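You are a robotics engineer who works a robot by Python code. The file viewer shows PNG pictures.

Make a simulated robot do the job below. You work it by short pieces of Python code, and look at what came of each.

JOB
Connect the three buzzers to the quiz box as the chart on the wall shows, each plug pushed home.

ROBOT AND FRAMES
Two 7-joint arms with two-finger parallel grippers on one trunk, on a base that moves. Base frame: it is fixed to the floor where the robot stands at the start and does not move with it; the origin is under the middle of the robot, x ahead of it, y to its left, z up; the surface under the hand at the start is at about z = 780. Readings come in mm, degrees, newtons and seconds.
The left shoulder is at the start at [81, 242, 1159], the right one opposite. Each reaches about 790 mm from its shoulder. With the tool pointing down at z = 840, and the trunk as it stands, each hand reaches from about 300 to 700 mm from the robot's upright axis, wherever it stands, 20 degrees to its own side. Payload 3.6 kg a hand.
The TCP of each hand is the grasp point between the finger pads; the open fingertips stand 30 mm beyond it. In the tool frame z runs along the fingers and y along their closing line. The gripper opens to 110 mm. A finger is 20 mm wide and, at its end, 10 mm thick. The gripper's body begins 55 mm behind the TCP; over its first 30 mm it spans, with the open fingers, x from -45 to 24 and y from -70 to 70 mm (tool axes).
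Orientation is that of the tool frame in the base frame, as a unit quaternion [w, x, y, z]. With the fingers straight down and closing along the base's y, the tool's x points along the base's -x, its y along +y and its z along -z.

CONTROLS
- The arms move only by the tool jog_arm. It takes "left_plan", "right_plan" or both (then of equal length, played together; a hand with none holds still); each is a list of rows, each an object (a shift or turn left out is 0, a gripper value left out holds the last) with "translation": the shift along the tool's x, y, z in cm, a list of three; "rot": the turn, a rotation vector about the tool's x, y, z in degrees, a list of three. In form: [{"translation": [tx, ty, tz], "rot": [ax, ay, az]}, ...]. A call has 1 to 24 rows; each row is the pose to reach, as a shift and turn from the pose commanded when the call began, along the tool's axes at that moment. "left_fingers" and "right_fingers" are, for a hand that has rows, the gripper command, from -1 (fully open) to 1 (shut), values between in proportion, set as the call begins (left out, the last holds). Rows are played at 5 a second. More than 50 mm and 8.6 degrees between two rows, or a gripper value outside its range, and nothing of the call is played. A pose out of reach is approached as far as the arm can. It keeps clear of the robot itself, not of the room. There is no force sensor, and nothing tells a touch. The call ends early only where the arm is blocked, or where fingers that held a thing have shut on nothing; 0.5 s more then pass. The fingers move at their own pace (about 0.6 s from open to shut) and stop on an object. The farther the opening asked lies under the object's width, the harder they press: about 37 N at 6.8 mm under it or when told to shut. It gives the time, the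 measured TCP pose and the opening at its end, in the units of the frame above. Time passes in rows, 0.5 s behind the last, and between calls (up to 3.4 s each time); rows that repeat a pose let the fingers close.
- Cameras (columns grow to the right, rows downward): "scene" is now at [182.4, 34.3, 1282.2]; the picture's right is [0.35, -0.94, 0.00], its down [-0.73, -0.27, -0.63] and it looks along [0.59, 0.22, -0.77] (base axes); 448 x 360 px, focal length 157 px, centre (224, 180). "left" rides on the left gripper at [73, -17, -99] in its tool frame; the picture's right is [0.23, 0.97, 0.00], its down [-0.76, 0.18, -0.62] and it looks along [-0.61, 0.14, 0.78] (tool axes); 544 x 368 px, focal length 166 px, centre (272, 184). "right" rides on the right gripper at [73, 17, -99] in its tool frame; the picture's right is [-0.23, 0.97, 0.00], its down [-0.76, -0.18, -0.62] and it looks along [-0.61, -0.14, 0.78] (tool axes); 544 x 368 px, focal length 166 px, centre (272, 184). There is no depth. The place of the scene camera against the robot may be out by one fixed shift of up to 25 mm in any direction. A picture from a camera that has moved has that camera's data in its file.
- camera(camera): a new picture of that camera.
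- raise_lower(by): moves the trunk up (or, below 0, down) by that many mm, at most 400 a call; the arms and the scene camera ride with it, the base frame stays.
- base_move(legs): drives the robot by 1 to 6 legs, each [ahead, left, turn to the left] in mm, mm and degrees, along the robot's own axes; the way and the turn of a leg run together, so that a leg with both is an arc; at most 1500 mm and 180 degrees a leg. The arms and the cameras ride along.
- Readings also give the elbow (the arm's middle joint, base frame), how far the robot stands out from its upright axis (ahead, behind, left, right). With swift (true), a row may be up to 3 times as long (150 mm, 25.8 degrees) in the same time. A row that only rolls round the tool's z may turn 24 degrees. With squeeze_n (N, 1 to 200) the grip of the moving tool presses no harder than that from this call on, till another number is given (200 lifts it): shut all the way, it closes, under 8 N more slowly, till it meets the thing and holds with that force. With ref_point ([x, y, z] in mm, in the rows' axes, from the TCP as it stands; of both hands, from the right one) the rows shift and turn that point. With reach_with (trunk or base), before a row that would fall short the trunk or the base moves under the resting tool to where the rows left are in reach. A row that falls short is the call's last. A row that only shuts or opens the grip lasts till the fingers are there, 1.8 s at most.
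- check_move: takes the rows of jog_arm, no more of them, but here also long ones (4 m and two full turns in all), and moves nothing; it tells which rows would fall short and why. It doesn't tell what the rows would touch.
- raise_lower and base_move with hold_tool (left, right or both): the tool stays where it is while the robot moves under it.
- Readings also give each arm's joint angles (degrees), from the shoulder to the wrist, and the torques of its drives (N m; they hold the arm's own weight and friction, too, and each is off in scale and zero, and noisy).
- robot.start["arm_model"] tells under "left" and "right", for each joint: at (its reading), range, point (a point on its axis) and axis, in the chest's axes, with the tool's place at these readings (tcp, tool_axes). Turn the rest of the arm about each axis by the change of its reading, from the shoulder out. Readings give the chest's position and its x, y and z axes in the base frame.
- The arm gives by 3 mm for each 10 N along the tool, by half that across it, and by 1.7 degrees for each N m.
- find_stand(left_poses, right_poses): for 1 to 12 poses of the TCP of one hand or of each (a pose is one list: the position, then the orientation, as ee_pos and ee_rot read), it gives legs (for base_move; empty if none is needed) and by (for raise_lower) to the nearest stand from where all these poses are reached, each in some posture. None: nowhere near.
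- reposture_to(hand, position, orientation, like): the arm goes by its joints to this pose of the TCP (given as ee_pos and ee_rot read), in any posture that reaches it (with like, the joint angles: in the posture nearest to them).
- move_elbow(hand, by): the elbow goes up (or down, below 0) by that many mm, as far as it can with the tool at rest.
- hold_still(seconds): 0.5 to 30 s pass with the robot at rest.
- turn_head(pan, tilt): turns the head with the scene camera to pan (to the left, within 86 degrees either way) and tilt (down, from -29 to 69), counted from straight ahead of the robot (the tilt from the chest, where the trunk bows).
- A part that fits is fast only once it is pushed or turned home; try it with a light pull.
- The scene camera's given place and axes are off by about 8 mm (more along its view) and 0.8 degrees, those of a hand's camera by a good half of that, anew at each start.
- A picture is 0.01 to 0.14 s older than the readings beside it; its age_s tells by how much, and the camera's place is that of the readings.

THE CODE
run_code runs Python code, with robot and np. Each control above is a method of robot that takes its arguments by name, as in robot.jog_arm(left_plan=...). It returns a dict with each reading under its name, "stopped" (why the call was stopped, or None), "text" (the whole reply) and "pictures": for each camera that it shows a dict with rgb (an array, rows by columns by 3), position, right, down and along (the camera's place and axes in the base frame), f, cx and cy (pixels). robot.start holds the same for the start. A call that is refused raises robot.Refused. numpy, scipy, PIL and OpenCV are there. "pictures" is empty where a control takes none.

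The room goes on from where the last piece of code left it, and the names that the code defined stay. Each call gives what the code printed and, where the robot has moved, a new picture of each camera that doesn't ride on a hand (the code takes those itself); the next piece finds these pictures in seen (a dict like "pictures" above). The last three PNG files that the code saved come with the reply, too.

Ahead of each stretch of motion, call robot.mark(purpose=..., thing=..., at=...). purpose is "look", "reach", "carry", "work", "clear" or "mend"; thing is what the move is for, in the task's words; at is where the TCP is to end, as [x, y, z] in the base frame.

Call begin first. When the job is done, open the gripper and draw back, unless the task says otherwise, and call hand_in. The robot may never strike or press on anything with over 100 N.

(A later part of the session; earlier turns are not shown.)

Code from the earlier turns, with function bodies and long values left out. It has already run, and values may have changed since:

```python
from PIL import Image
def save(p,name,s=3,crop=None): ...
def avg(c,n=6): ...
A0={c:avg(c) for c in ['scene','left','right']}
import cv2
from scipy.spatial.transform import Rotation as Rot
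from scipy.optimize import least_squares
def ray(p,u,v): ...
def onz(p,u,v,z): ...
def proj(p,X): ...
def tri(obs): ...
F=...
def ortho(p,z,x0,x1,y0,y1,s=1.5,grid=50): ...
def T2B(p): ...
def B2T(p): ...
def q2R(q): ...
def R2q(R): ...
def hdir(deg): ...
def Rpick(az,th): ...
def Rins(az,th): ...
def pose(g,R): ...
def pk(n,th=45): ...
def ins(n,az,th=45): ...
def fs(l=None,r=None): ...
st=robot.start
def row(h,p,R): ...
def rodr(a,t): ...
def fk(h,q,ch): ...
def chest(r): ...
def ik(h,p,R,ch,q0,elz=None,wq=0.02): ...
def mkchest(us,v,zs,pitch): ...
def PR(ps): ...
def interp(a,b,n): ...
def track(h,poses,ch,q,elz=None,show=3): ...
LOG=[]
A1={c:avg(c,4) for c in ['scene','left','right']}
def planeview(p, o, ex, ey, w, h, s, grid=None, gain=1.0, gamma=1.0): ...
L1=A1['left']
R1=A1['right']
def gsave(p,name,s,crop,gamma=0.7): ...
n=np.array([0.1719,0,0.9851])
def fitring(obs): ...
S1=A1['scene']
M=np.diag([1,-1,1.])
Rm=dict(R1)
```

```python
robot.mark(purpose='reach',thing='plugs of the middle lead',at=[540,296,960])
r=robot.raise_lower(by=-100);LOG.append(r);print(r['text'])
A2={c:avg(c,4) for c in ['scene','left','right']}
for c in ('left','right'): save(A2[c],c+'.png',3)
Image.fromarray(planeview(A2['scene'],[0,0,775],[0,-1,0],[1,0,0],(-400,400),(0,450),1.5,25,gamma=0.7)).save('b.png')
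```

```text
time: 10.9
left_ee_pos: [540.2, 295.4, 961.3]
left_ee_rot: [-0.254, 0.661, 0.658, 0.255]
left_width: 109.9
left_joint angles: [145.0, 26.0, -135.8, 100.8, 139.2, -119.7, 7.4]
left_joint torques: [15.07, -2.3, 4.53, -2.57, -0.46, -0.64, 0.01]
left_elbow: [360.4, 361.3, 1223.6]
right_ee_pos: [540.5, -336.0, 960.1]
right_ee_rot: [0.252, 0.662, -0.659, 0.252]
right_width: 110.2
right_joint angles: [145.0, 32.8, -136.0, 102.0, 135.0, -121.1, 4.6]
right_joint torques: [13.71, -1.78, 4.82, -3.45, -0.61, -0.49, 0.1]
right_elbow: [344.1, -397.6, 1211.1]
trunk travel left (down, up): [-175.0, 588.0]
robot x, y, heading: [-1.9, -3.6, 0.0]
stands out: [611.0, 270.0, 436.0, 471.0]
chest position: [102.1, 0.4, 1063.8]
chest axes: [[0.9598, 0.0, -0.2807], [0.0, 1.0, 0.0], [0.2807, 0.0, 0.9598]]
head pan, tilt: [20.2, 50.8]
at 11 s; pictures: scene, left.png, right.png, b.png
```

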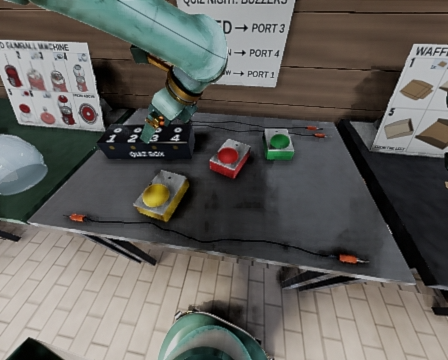

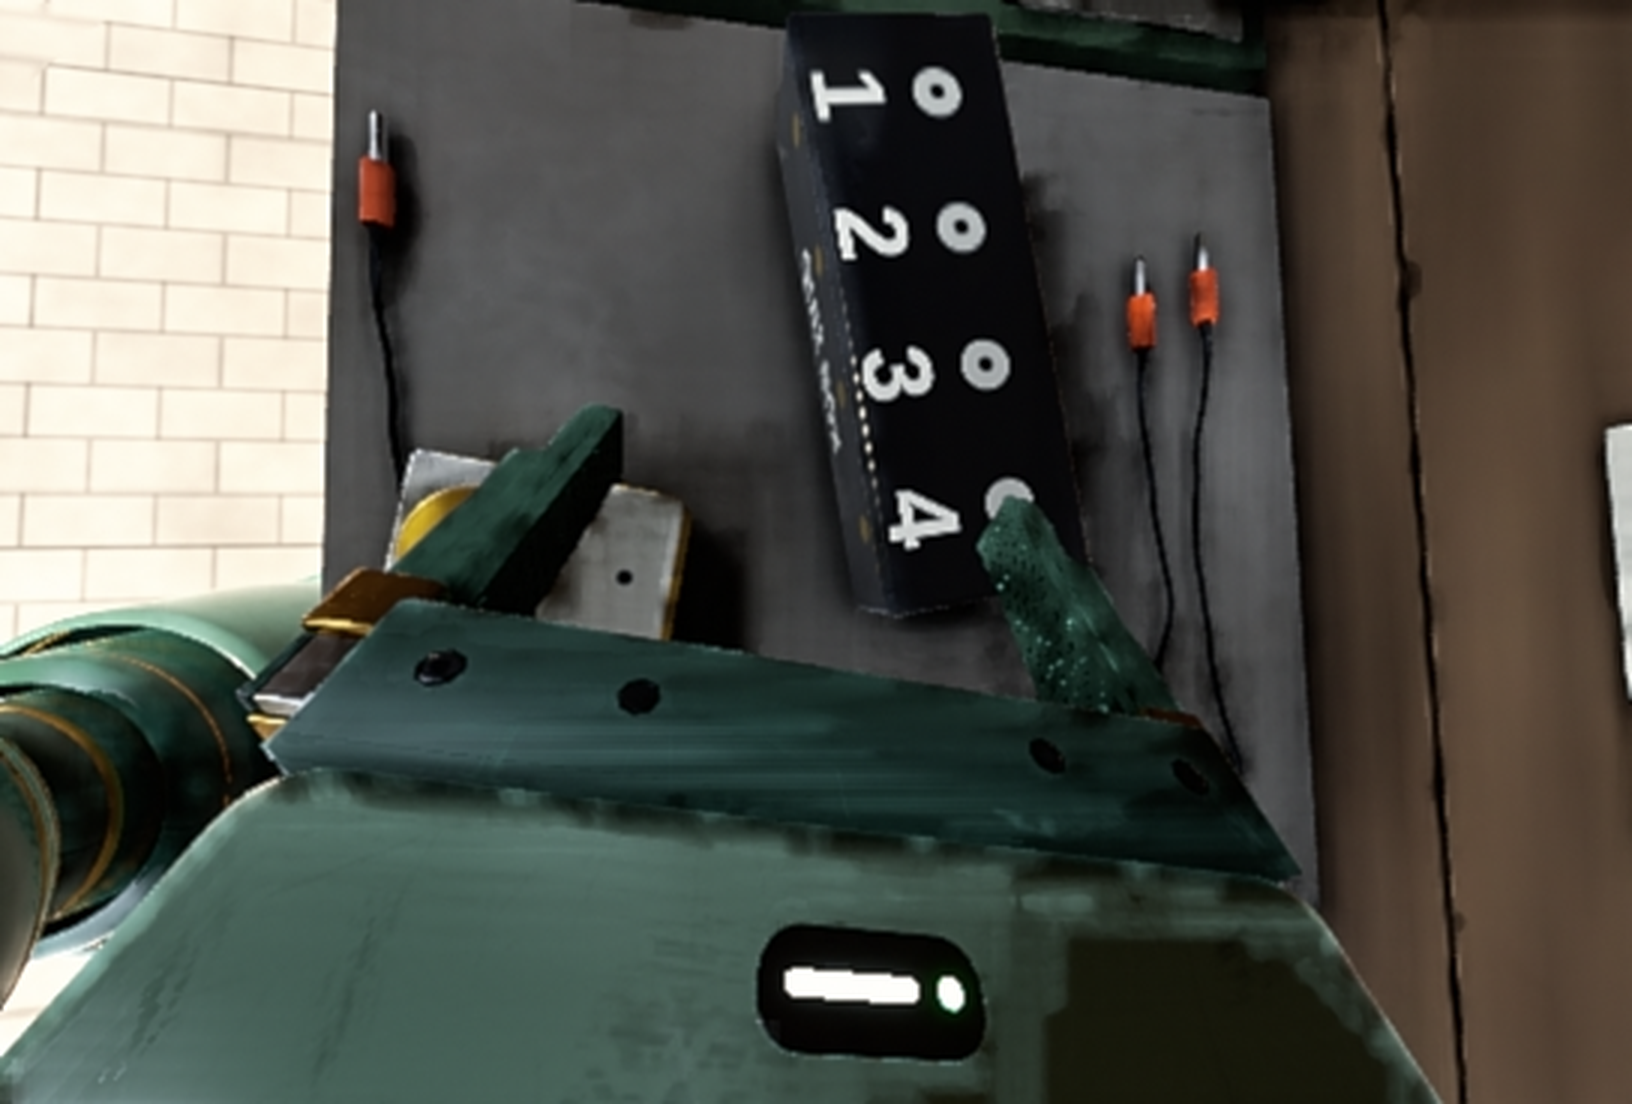

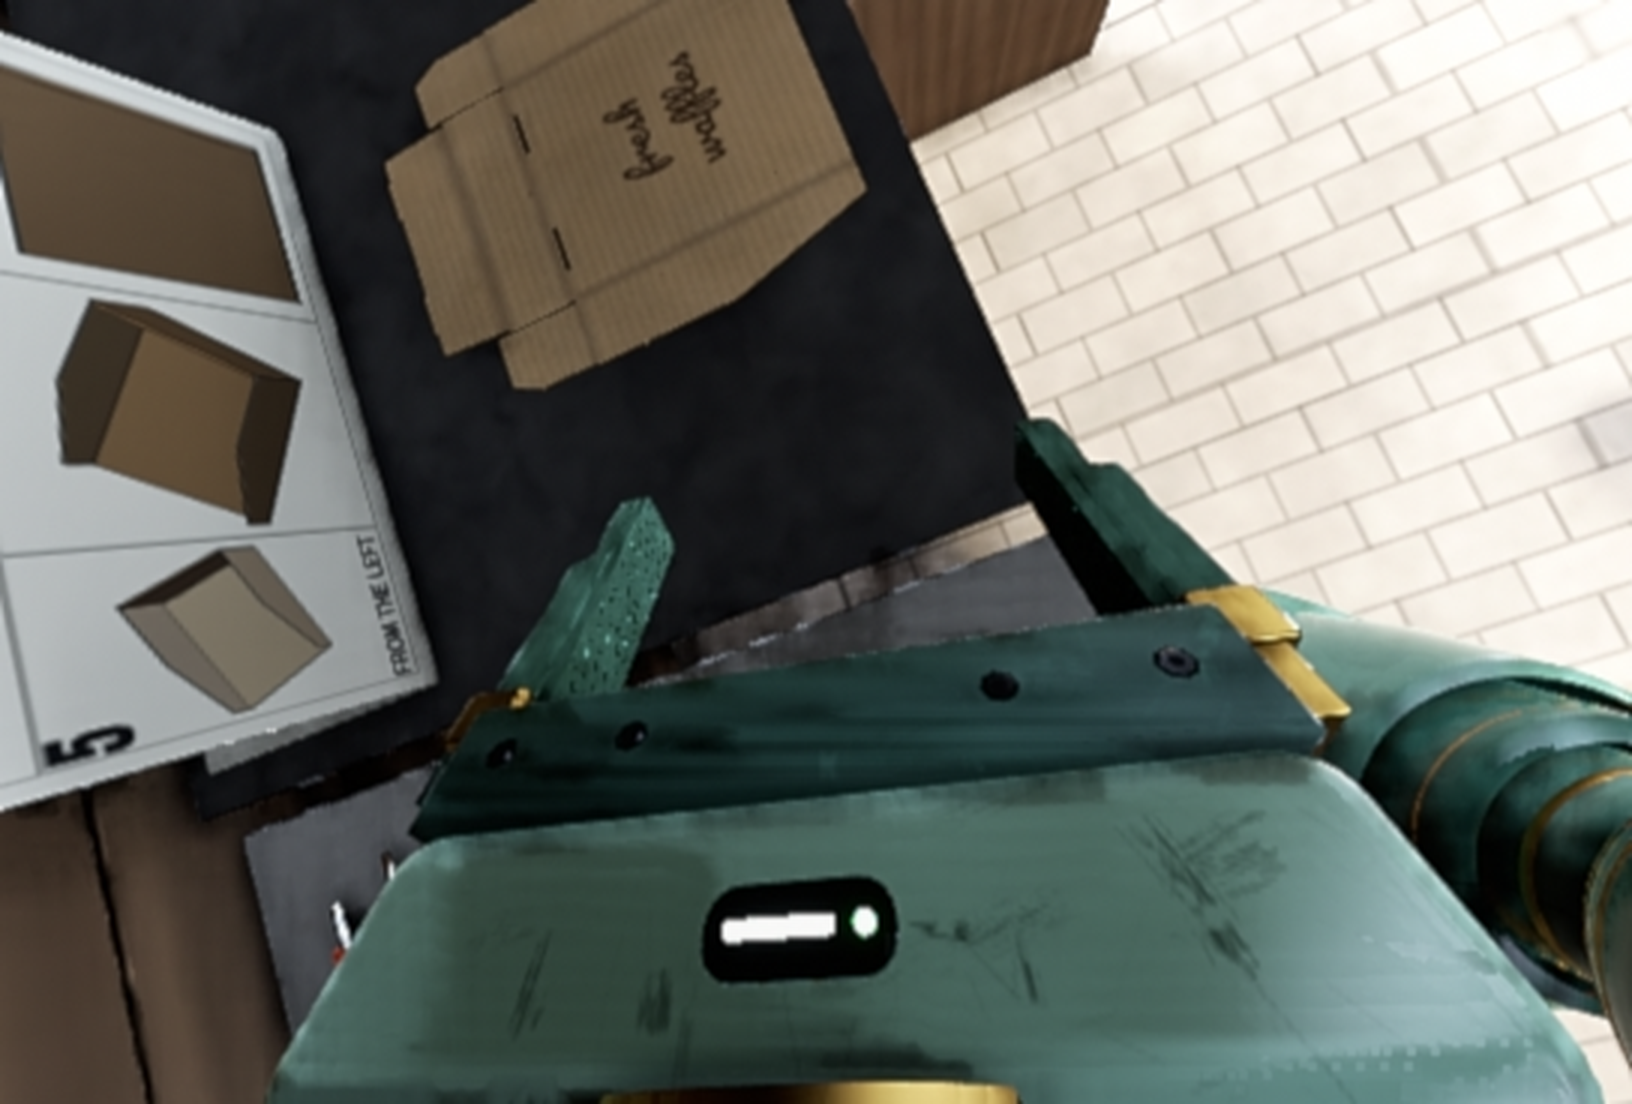

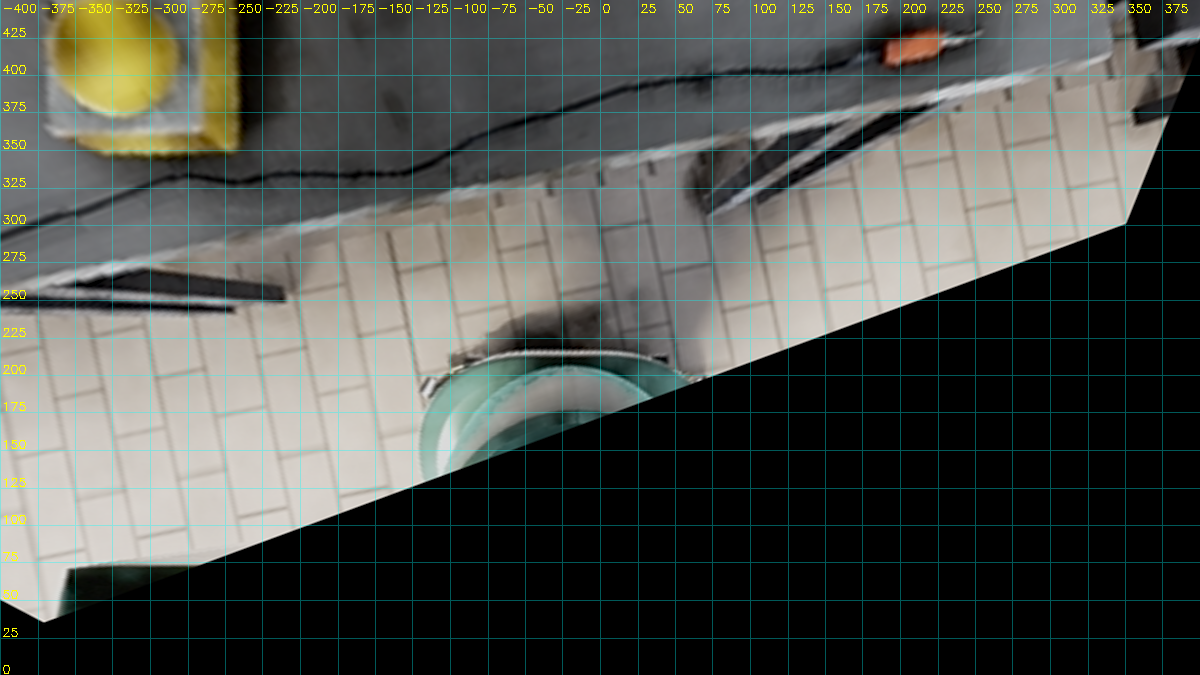

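```python
robot.mark(purpose='reach',thing='plugs of the middle lead',at=[621,443,960])
r=robot.base_move(legs=[[158,28,11.8]]);LOG.append(r);print(r['text'],r['stopped'])
A3={c:avg(c,4) for c in ['scene','left','right']}
for c in ('scene','left','right'): save(A3[c],c+'.png',3)
```

```text
time: 14.2
left_ee_pos: [623.1, 441.6, 958.9]
left_ee_rot: [-0.279, 0.592, 0.721, 0.227]
left_width: 109.9
left_joint angles: [144.8, 26.0, -135.7, 100.7, 139.2, -119.8, 7.4]
left_joint torques: [15.26, -1.65, 4.57, -2.3, -0.33, -0.65, 0.04]
left_elbow: [431.4, 467.1, 1219.3]
right_ee_pos: [749.8, -177.5, 959.5]
right_ee_rot: [0.227, 0.725, -0.589, 0.275]
right_width: 110.2
right_joint angles: [145.0, 32.8, -136.0, 102.0, 135.1, -121.1, 4.7]
right_joint torques: [14.14, -0.87, 4.62, -3.1, -0.48, -0.54, 0.1]
right_elbow: [572.1, -271.9, 1211.1]
trunk travel left (down, up): [-176.0, 587.0]
robot x, y, heading: [151.7, 44.7, 11.3]
stands out: [611.0, 308.0, 435.0, 471.0]
chest position: [253.1, 63.9, 1061.5]
chest axes: [[0.9402, 0.1918, -0.2813], [-0.1999, 0.9798, 0.0], [0.2757, 0.0562, 0.9596]]
head pan, tilt: [20.2, 50.8] None
at 14 s; pictures: scene, scene.png, left.png, right.png
```

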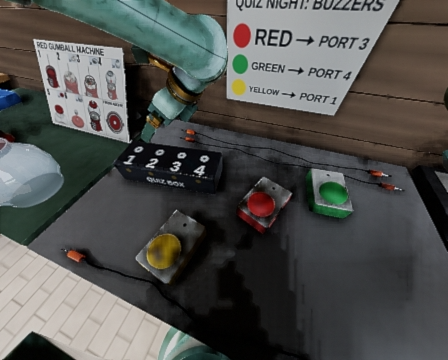

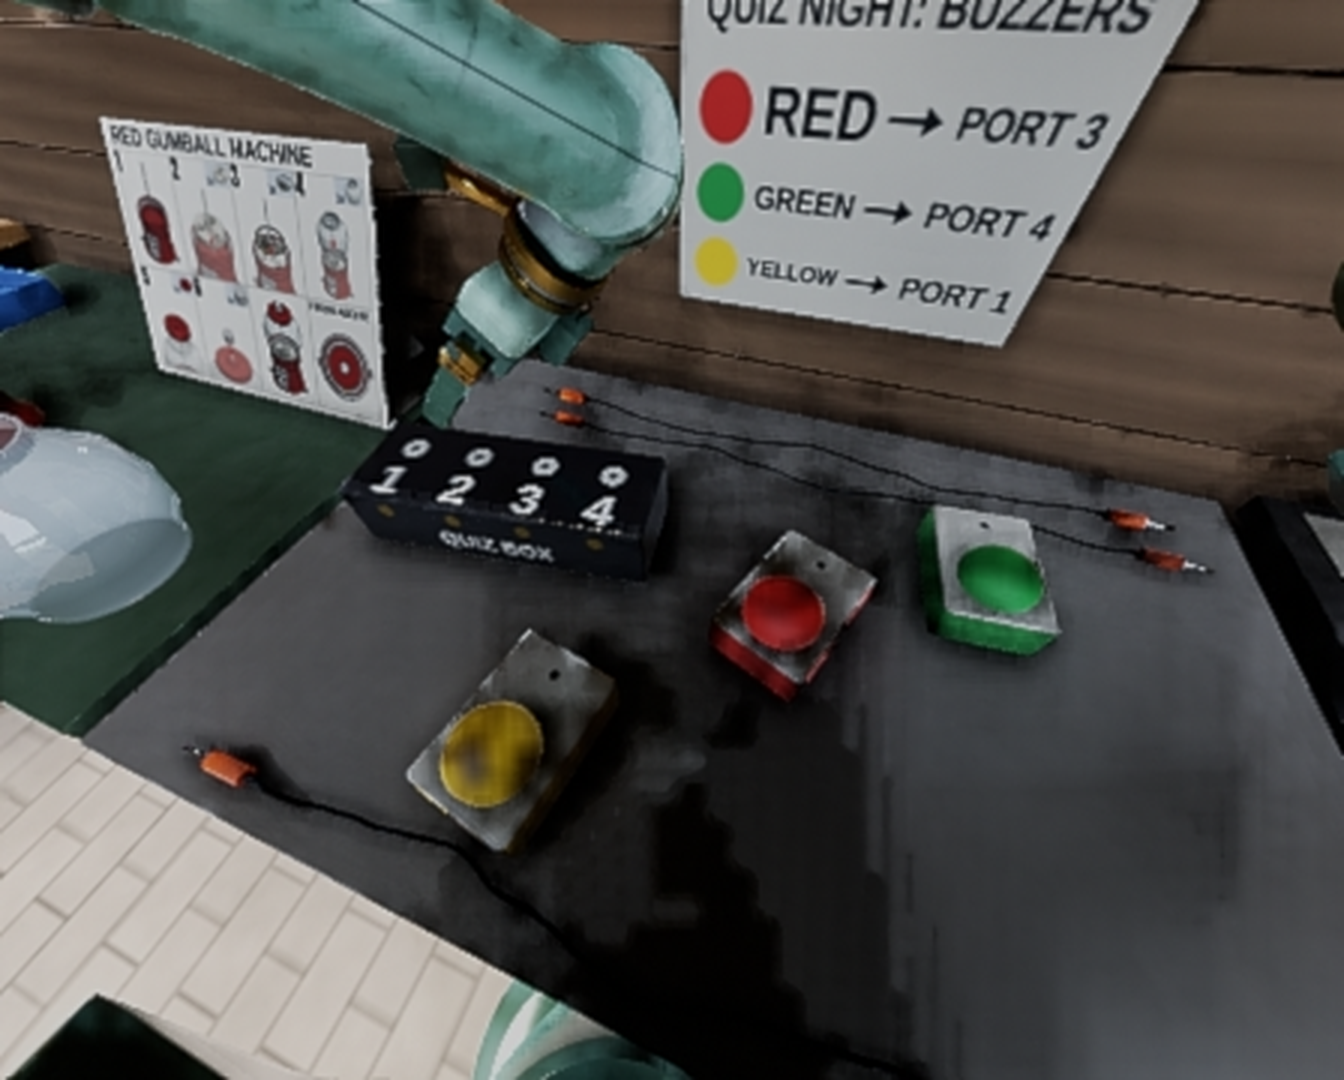

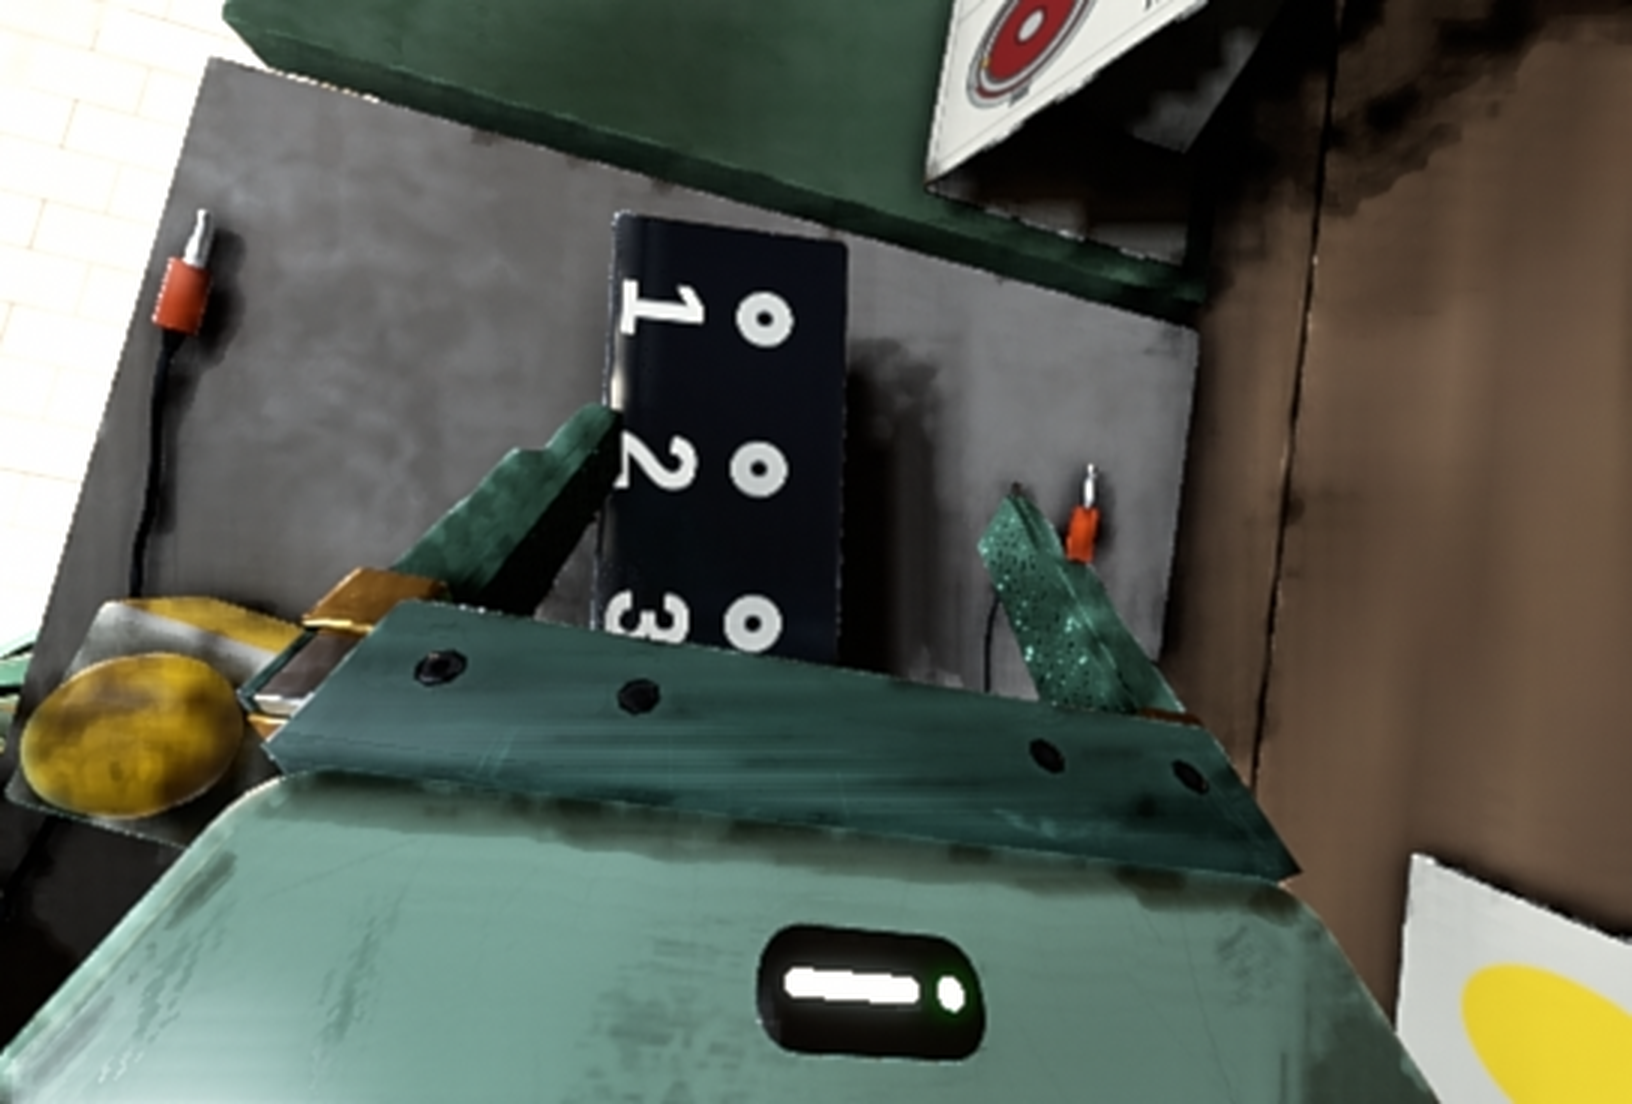

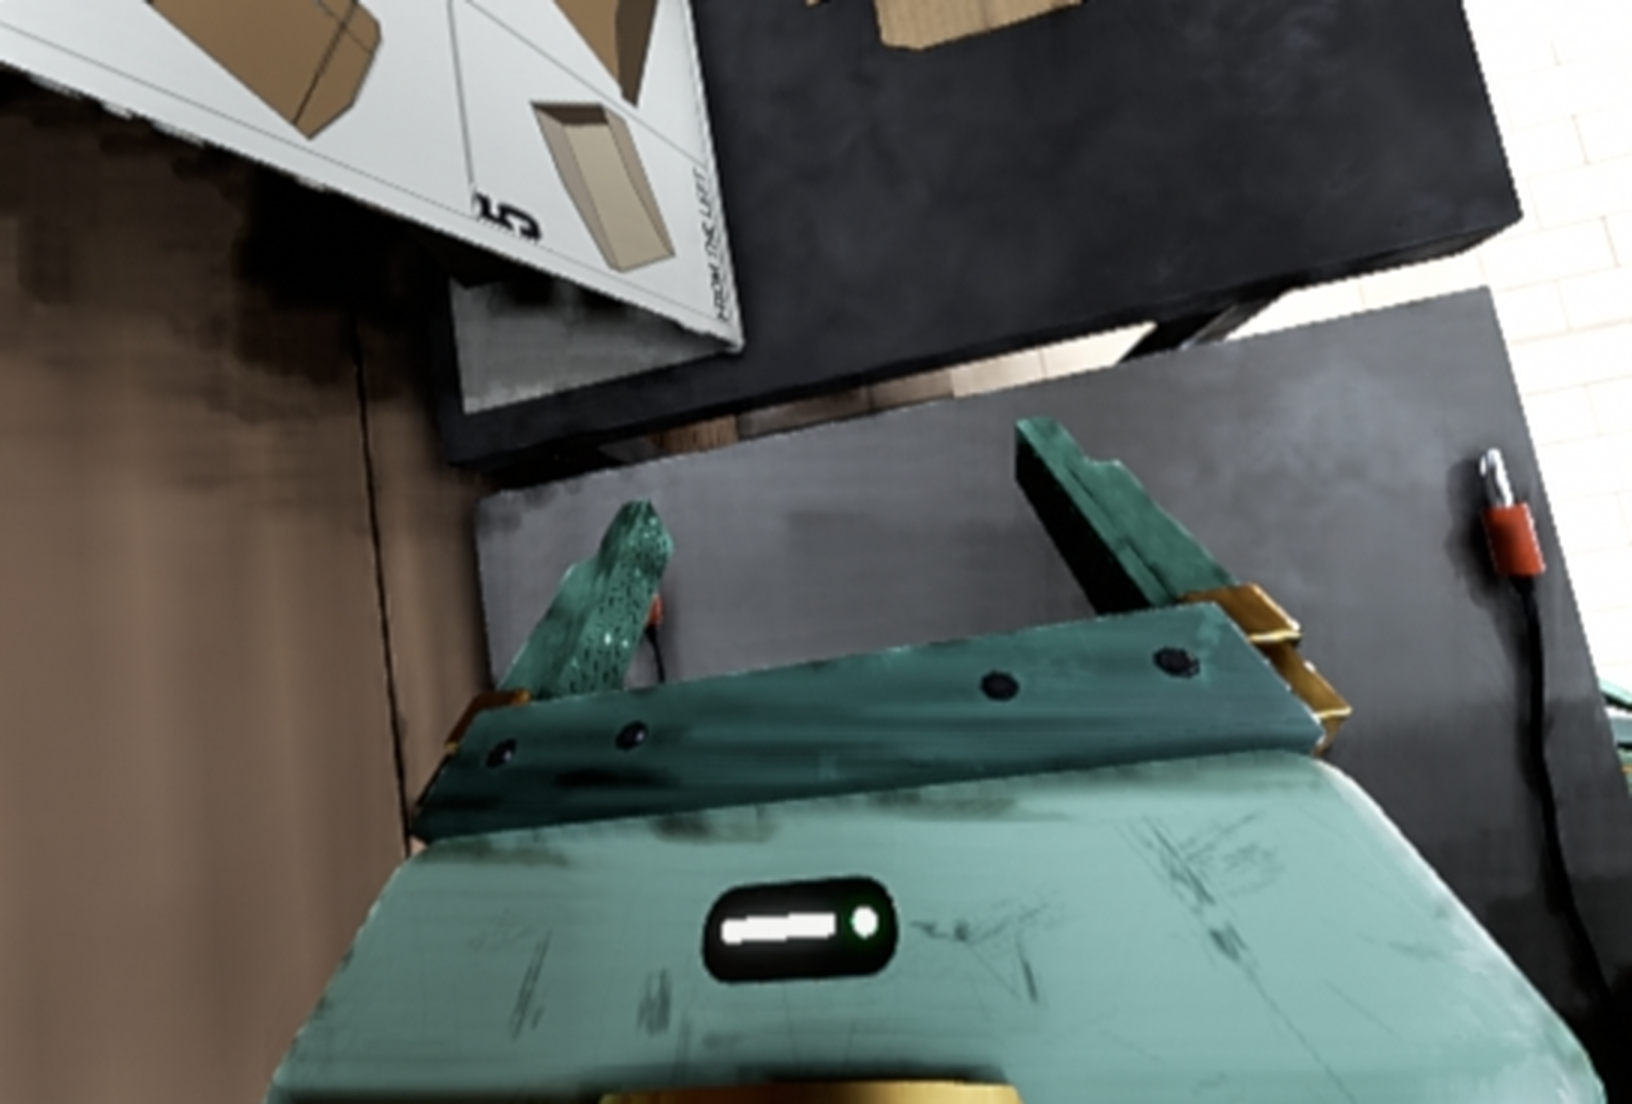

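```python
def camR(p): 
    U,s,Vt=np.linalg.svd(np.stack([p['right'],p['down'],p['along']],1));return U@Vt
RD=[st,LOG[1],LOG[2],LOG[3]];AS=[A0,A1,A2,A3]
for h in ('left','right'):
    for r,A in zip(RD,AS):
        Rt=q2R(r[h+'_ee_rot']);print(h,Rt.T@(A[h]['position']-r[h+'_ee_pos']),np.round((Rt.T@camR(A[h])).T.ravel(),4).tolist())
# nominal mount: looks at a point on the tool axis
def mount(sg):
    c=np.array([73.0,17.15*sg,-98.7]);al=np.array([-0.6067,-0.1426*sg,0.7820]);al/=np.linalg.norm(al)
    ri=np.cross([0,0,-1.],al);ri/=np.linalg.norm(ri)
    return c,np.stack([ri,np.cross(al,ri),al],1)
MT={'left':mount(-1),'right':mount(1)}
print(MT['left'][1].T)
def toolcam(h,rgb=None,cal=None):
    c,Rc=MT[h]
    if cal is not None: c=c+Rc@cal[:3];Rc=Rc@Rot.from_rotvec(np.radians(cal[3:6])).as_matrix()
    return {'position':c,'right':Rc[:,0],'down':Rc[:,1],'along':Rc[:,2],'f':166.4,'cx':272.,'cy':184.,'rgb':rgb}
def zoom(p,crop,s,pts=(),lines=(),gamma=0.7,interp=cv2.INTER_CUBIC):
    x0,y0,x1,y1=[int(v) for v in crop]
    a=np.pad(np.array(p['rgb'],np.float32),((200,200),(200,200),(0,0)))[y0+200:y1+200,x0+200:x1+200]
    im=cv2.resize(255*(a/255)**gamma,None,fx=s,fy=s,interpolation=interp);im=np.clip(im,0,255).astype(np.uint8).copy()
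    f=lambda uv:(int(round((uv[0]-x0)*s-.5)),int(round((uv[1]-y0)*s-.5)))
    for uv in pts: cv2.drawMarker(im,f(uv),(255,0,255),cv2.MARKER_CROSS,9,1)
    for ln in lines:
        for a_,b_ in zip(ln[:-1],ln[1:]): cv2.line(im,f(a_),f(b_),(255,255,0),1,cv2.LINE_AA)
    return im
def fingerlines(tc,w):
    return [proj(tc,[[10,s*w/2,-50],[10,s*w/2,30],[-10,s*w/2,30],[-10,s*w/2,-50]]) for s in (-1,1)]+[proj(tc,[[10,s*w/2,30],[10,s*(w/2+10),30]]) for s in (-1,1)]
for h,A,B in (('left',A0,A2),('right',A0,A2)):
    tc=toolcam(h)
    Image.fromarray(np.vstack([zoom(X[h],(160,125,385,215),7,lines=fingerlines(tc,110)) for X in (A,B)])).save(h+'.png')
```

```text
left [ 73.34 -16.45 -98.75] [0.2264, 0.974, -0.0002, -0.7629, 0.1772, -0.6218, -0.6056, 0.1409, 0.7832]
left [ 71.26 -15.58 -98.77] [0.2278, 0.9737, -0.0002, -0.7625, 0.1782, -0.6219, -0.6055, 0.1419, 0.7831]
left [ 73.   -17.87 -98.63] [0.2289, 0.9734, 0.0019, -0.7614, 0.1803, -0.6228, -0.6066, 0.1411, 0.7824]
left [  72.71  -17.82 -100.16] [0.2293, 0.9733, 0.0023, -0.7602, 0.1806, -0.624, -0.6078, 0.1414, 0.7814]
right [ 72.69  17.5  -98.41] [-0.2287, 0.9735, -0.0001, -0.759, -0.1784, -0.6262, -0.6096, -0.1432, 0.7797]
right [ 73.94  17.51 -97.87] [-0.2306, 0.973, -0.0017, -0.7598, -0.1812, -0.6244, -0.6078, -0.1427, 0.7811]
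right [  74.37   18.84 -100.2 ] [-0.2273, 0.9738, -0.0014, -0.7619, -0.1787, -0.6226, -0.6065, -0.1404, 0.7826]
right [  72.9    18.15 -100.5 ] [-0.2291, 0.9734, -0.0, -0.7618, -0.1793, -0.6225, -0.606, -0.1426, 0.7826]
[[ 0.23  0.97  0.  ]
 [-0.76  0.18 -0.62]
 [-0.61  0.14  0.78]]
at 14 s; pictures: left.png, right.png
```

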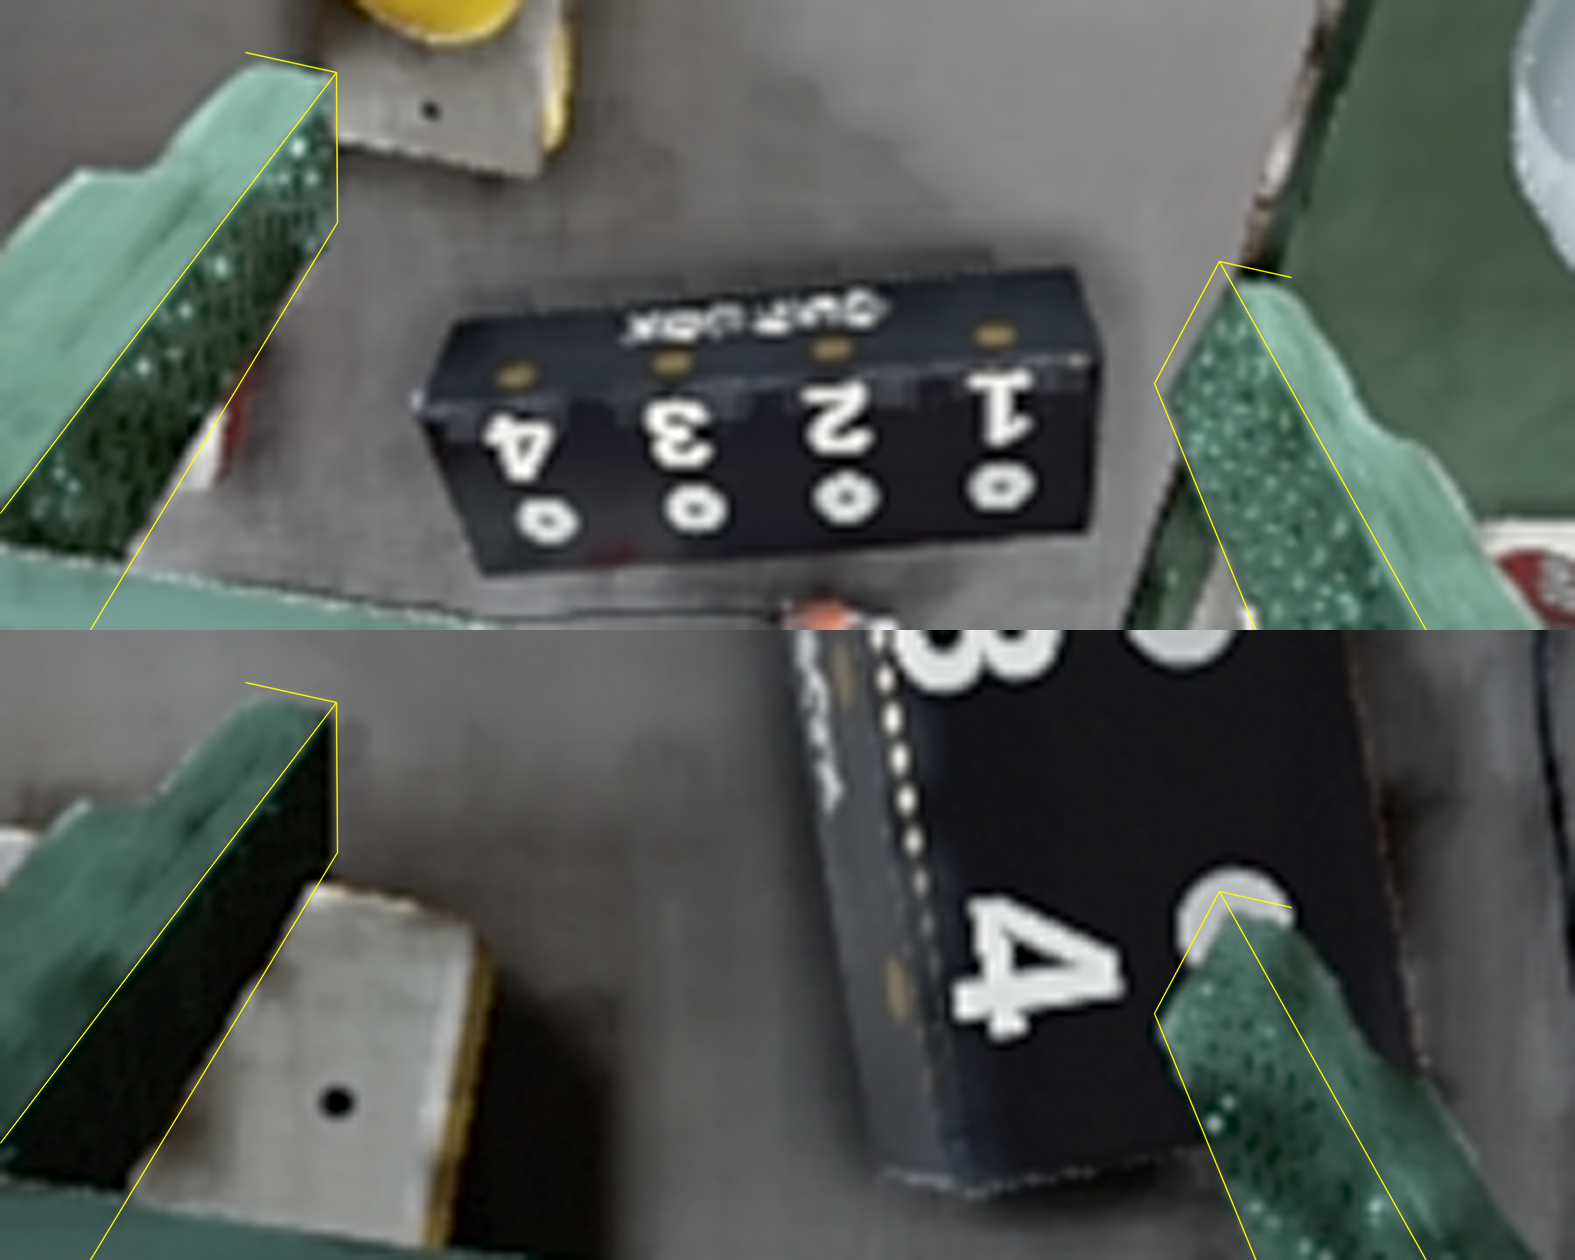

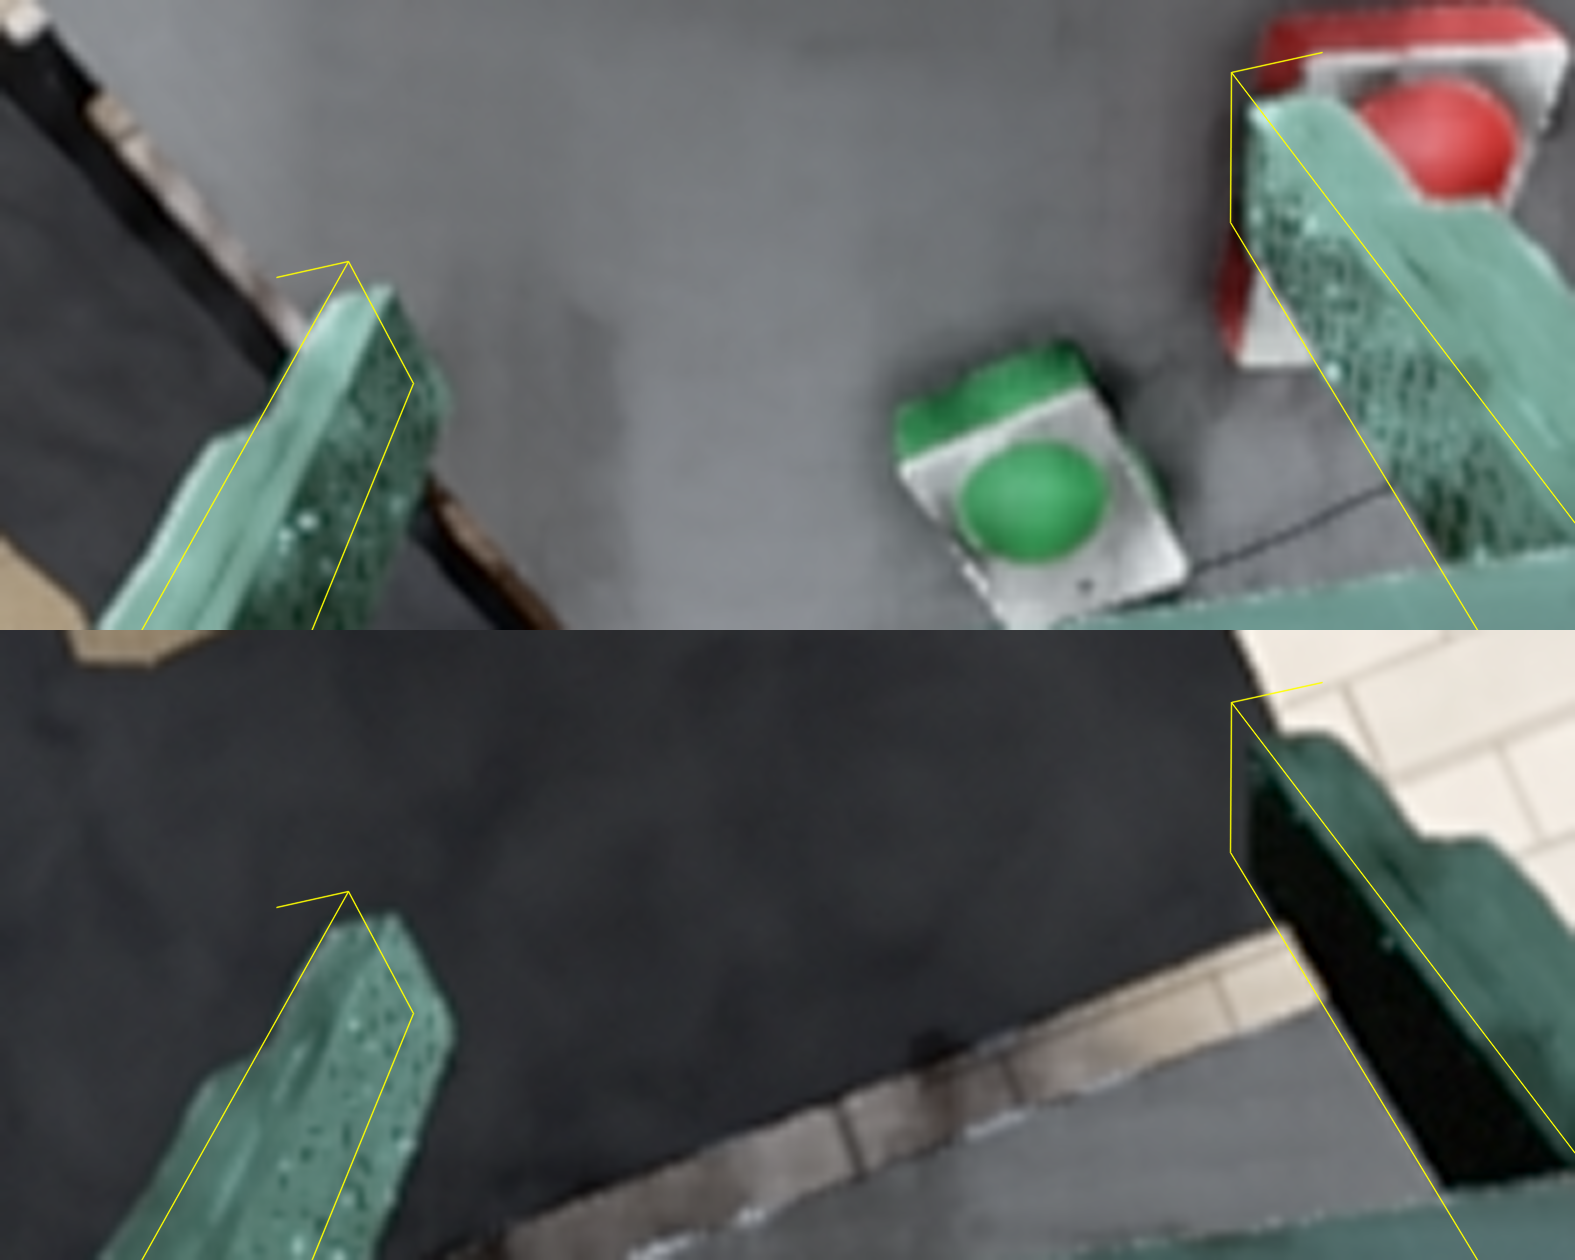

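```python
def blob(p,u,v,rad,dark=True,it=4):
    g=np.array(p['rgb'],float).mean(2)
    for i in range(it):
        x0,y0=int(max(0,u-rad-3)),int(max(0,v-rad-3));a=g[y0:int(v+rad+4),x0:int(u+rad+4)]
        yy,xx=np.mgrid[:a.shape[0],:a.shape[1]];xx=xx+x0+.5;yy=yy+y0+.5;rr=np.hypot(xx-u,yy-v)
        bg=np.median(a[(rr>rad-.7)&(rr<rad+.7)]);d=(bg-a) if dark else (a-bg);m=rr<=rad
        w=np.clip((d/d[m].max()-0.25)/0.5,0,1)*m
        if not dark:
            from scipy.ndimage import binary_fill_holes,binary_erosion
            w=np.maximum(w,binary_erosion(binary_fill_holes(w>0.5)))
        u,v=(w*xx).sum()/w.sum(),(w*yy).sum()/w.sum()
    return u,v
V={}   # views: name -> (camera, picture)
for i,A in enumerate(AS):
    for c in A: V[c[0].upper()+str(i)]=(c,A[c])
OBS={} # (view,point) -> (u,v,sigma)
def add(view,pt,u,v,s=3,rad=None,dark=True,sig=None):
    u,v=u/s,v/s
    if rad:
        u2,v2=blob(V[view][1],u,v,rad,dark)
        if np.hypot(u2-u,v2-v)>1: print('shift',view,pt,u2-u,v2-v)
        u,v=u2,v2
    OBS[(view,pt)]=(u,v,sig or (0.25 if rad else 0.6))
def addm(view,d,**k):
    for n,(u,v) in d.items(): add(view,n,u,v,**k)
for n in ('p1','p2','p3','p4'):
    add('S0',n,*F[n][0][1:],s=1,sig=0.35);add('L0',n,*F[n][1][1:],s=1,sig=0.3)
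addm('R0',{'p4':(1360,454),'p3':(1479,408),'p2':(1609,356)},rad=3,sig=0.4)
add('S0','ys',*F['ys'][0][1:],s=1,rad=3);add('L0','ys',*F['ys'][1][1:],s=1,rad=3);add('R0','ys',1319,205,rad=5)
add('R0','gs',160+1086/7,125+586/7,s=1,rad=2.2,sig=.35);add('S0','rs',100+975/7,100+404/7,s=1,sig=.5)
addm('L1',{'p1':(882,227),'p2':(899,325),'p3':(916,424),'p4':(933,524)},rad=9,dark=False);add('L1','ys',657,576,rad=4)
addm('L2',{'p1':(937,92),'p2':(961,227),'p3':(985,364)},rad=11,dark=False);add('L2','ys',624,577,rad=5)
addm('L3',{'p1':(764,319),'p2':(759,469),'p3':(752,623)},rad=5)
addm('S3',{'p1':(415,448),'p2':(479,457),'p3':(546,466),'p4':(614,476)},sig=.4);addm('S3',{'ys':(553,674),'rs':(821,565),'gs':(984,525)},rad=3)
addm('L0',{'cNL':(1095,213),'nearL':(918,249),'nearR':(55,211)});addm('R0',{'cNR':(468,342),'nearR':(614,303),'midL':(1437,490),'farL':(1453,521),'t2':(450,352)})
addm('L1',{'cNL':(443,126),'cFL':(1162,197),'nearL':(473,294),'midL':(1052,381),'farL':(1103,358),'chBL':(1351,472),'chY':(1451,533)})
addm('L2',{'cFL':(1269,99),'nearL':(377,192),'midL':(1141,321),'farL':(1204,297),'chBL':(1606,428)})
addm('L3',{'cNL':(210,57),'cFL':(1198,331),'nearL':(182,296),'farL':(1083,535),'chBL':(1413,853)})
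addm('R1',{'cNR':(1020,542),'t2':(1013,512),'w1':(873,286),'w2':(494,253),'w3':(548,407),'sg2':(405,222)})
addm('R2',{'cFR':(245,836),'w1':(868,187),'w2':(385,162),'w3':(447,357),'sg1':(438,682),'sg2':(277,131)})
addm('R3',{'cNR':(1488,285),'cFR':(474,497),'nearR':(1514,541),'t2':(1523,215),'sg1':(743,350)})
addm('S0',{'cNL':(222,662),'cNR':(1122,800),'cFR':(968,405),'nearR':(970,747),'nearL':(341,656),'farR':(910,423),'midR':(929,443),'chBL':(594,306),'chY':(617,280)},sig=.8)
addm('S3',{'cNL':(82,738),'cFR':(1219,502),'nearL':(227,768),'farR':(1128,521),'midR':(1163,560),'midL':(568,418),'farL':(571,397),'chBL':(680,294),'chY':(716,262)})
addm('R0',{'chBL':(1390,697),'chY':(1375,747)})
TOBS=[] # (hand, tool point or name, u, v, sigma)
for h,cs in (('left',[(335,76),(335,222),(1226,279),(1157,402)]),('right',[(395,283),(456,400),(1247,107),(1247,245)])):
    for (x,y),(u,v) in zip([(10,-55),(-10,-55),(10,55),(-10,55)],cs): TOBS.append((h,np.array([x,y,30.]),160+u/7,125+v/7,0.4))
for h,cs in (('left',[(441,667),(638,695),(1046,756),(1189,776)]),('right',[(500,752),(630,735),(1000,686),(1176,662)])):
    for k,(u,v) in zip([(0,-1),(1,-1),(1,1),(0,1)],cs): TOBS.append((h,k,u/3,v/3,0.5))
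for h,cs in (('left',[(400,600),(1202,728),(265,750),(1302,875)]),('right',[(480,712),(1215,603),(408,837),(1325,745)])):
    for k,(u,v) in zip([(2,-1),(2,1),(3,-1),(3,1)],cs): TOBS.append((h,k,u/3,v/3,1.2))
TP0=np.array([[24,45,-62],[24,26,-62],[24,55,-55],[24,55,-70.]])
def corr(p,cal,dv=None):
    Rc=camR(p);c=np.array(p['position'])+Rc@cal[:3];Rc=Rc@Rot.from_rotvec(np.radians(cal[3:6])).as_matrix()
    if dv is not None: c=c+dv[:3];Rc=Rot.from_rotvec(np.radians(dv[3:])).as_matrix()@Rc
    q=dict(p);q.update(position=c,right=Rc[:,0],down=Rc[:,1],along=Rc[:,2],f=p['f']*(1+cal[6]/100));return q
CAMS=['scene','left','right'];CAL={c:np.zeros(7) for c in CAMS};PT={};DV={}
def BA(sp=0.3,sr=0.08,sf=0.3,verbose=True):
    global TP
    views=sorted({v for v,n in OBS});names=sorted({n for v,n in OBS if sum(1 for k in OBS if k[1]==n)>1})
    X0=[tri([(corr(V[v][1],CAL[V[v][0]]),*OBS[(v,m)][:2]) for v,m in OBS if m==n])[0] for n in names]
    x0=np.concatenate([np.concatenate([CAL[c] for c in CAMS]),TP0.ravel(),np.ravel(X0),np.zeros(6*len(views))])
    byv={v:[(names.index(n),*OBS[(w,n)]) for w,n in OBS if w==v and n in names] for v in views}
    byv={v:np.array(a).reshape(-1,4) for v,a in byv.items()}
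    def un(x): return {c:x[7*i:7*i+7] for i,c in enumerate(CAMS)},x[21:33].reshape(4,3),x[33:33+3*len(names)].reshape(-1,3),x[33+3*len(names):].reshape(-1,6)
    def f(x):
        cal,tp,X,dv=un(x);e=[]
        for j,v in enumerate(views):
            a=byv[v];e.append(((proj(corr(V[v][1],cal[V[v][0]],dv[j]),X[a[:,0].astype(int)])-a[:,1:3])/a[:,3:]).ravel())
        tc={h:corr(toolcam(h),cal[h]) for h in ('left','right')}
        for h,k,u,v,s in TOBS:
            P=tp[k[0]]*[1,k[1],1] if isinstance(k,tuple) else k
            e.append((proj(tc[h],P)-[u,v])/s)
        e+=[cal['scene']/[15,15,15,1,1,1,sf],cal['left']/[4,4,5,.5,.5,.5,sf],cal['right']/[4,4,5,.5,.5,.5,sf],((tp-TP0)/[1.5,20,20]).ravel(),(dv/[sp,sp,sp,sr,sr,sr]).ravel()]
        return np.concatenate(e)
    s=least_squares(f,x0,loss='soft_l1',f_scale=2,x_scale='jac',max_nfev=30)
    cal,TP,X,dv=un(s.x);sd=un(np.sqrt(np.diag(np.linalg.inv(s.jac.T@s.jac))))
    CAL.update(cal);PT.update(dict(zip(names,X)));DV.update(dict(zip(views,dv)))
    print('chi2',(s.fun**2).sum(),'dof',len(s.fun)-len(x0))
    for c in CAMS: print(c,cal[c],sd[0][c])
    lab=[(v,names[int(a[0])]) for v in views for a in byv[v]]+[(t[0],t[1]) for t in TOBS]
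    for i,l in enumerate(lab):
        if np.abs(s.fun[2*i:2*i+2]).max()>2.2: print('  res',l,s.fun[2*i:2*i+2])
    for n,x,d in zip(names,X,sd[2]):
        if verbose is True or n in verbose: print(n,x,B2T(x)[:2],d)
BA();print(TP);print(robot.camera(camera='left').keys())
```

```text
shift R0 p2 0.9751208859771623 -0.6362279118479535
chi2 188.12134001261973 dof 167
scene [11.52 -5.2  13.   -0.4   0.07  0.2   0.2 ] [1.34 1.61 1.67 0.18 0.14 0.12 0.3 ]
left [ 0.91 -1.7   1.28 -0.08 -0.29 -0.67  0.18] [0.26 0.3  0.48 0.1  0.09 0.08 0.25]
right [-3.73 -2.01 -5.09  0.05 -0.15 -0.25 -0.51] [0.24 0.35 0.53 0.13 0.09 0.07 0.28]
  res ('R0', 't2') [-9.72  4.28]
cFL [838.9  704.18 780.07] [965.18 517.75] [4.23 5.39 4.68]
cFR [1024.95 -214.31  782.01] [ 959.46 -419.38] [3.02 1.22 2.64]
cNL [237.83 580.54 778.02] [351.52 519.63] [1.15 1.23 1.55]
cNR [ 423.4  -335.93  779.63] [ 345.75 -415.42] [1.08 1.09 1.54]
chBL [900.58 423.73 910.39] [968.2  230.61] [2.01 0.94 1.23]
chY [910.59 381.43 953.31] [969.34 187.16] [3.57 1.82 2.06]
farL [798.77 531.99 788.9 ] [890.68 357.4 ] [2.12 2.02 2.53]
farR [ 927.71 -120.98  791.5 ] [ 883.37 -308.13] [17.6   7.3  12.38]
gs [802.21  18.   824.38] [ 788.94 -146.43] [4.58 0.98 3.96]
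midL [755.63 502.25 786.73] [842.36 337.11] [2.87 3.3  3.83]
midR [ 886.44 -151.64  790.83] [ 836.7  -329.71] [14.45  7.32 10.99]
nearL [290.34 454.28 785.91] [377.11 385.3 ] [0.97 0.9  1.36]
nearR [ 422.81 -199.62  788.15] [ 373.05 -281.87] [0.98 1.01 1.37]
p1 [573.56 540.68 854.27] [672.01 411.97] [0.48 0.82 0.95]
p2 [597.51 474.91 854.25] [682.   342.69] [0.45 0.62 0.88]
p3 [621.51 409.21 854.31] [692.05 273.47] [0.46 0.49 0.85]
p4 [645.8  343.75 854.1 ] [702.45 204.42] [0.77 0.65 1.22]
rs [679.91 136.2  816.93] [693.39  -5.71] [ 8.48  1.13 10.1 ]
sg1 [ 827.38 -305.08  801.23] [ 747.51 -467.83] [1.65 1.22 2.31]
sg2 [ 915.91 -727.95  798.75] [ 747.69 -899.87] [8.98 9.18 7.47]
t2 [ 427.   -359.13  798.22] [ 344.53 -438.86] [1.78 1.38 2.07]
w1 [ 500.64 -548.21  813.52] [ 377.95 -639.01] [1.29 6.98 9.55]
w2 [ 824.18 -670.96  802.58] [ 669.55 -825.32] [7.19 8.22 7.62]
w3 [ 789.58 -517.97  805.89] [ 666.98 -668.49] [7.3  5.32 8.58]
ys [467.75 273.91 823.48] [513.88 172.47] [0.44 0.44 0.83]
[[ 23.6   45.05 -63.65]
 [ 23.28  24.93 -63.46]
 [ 22.27  54.69 -54.63]
 [ 23.15  53.31 -74.25]]
dict_keys(['stopped', 'text', 'taken', 'pictures'])
at 14 s; pictures: none, as the robot has not moved
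```

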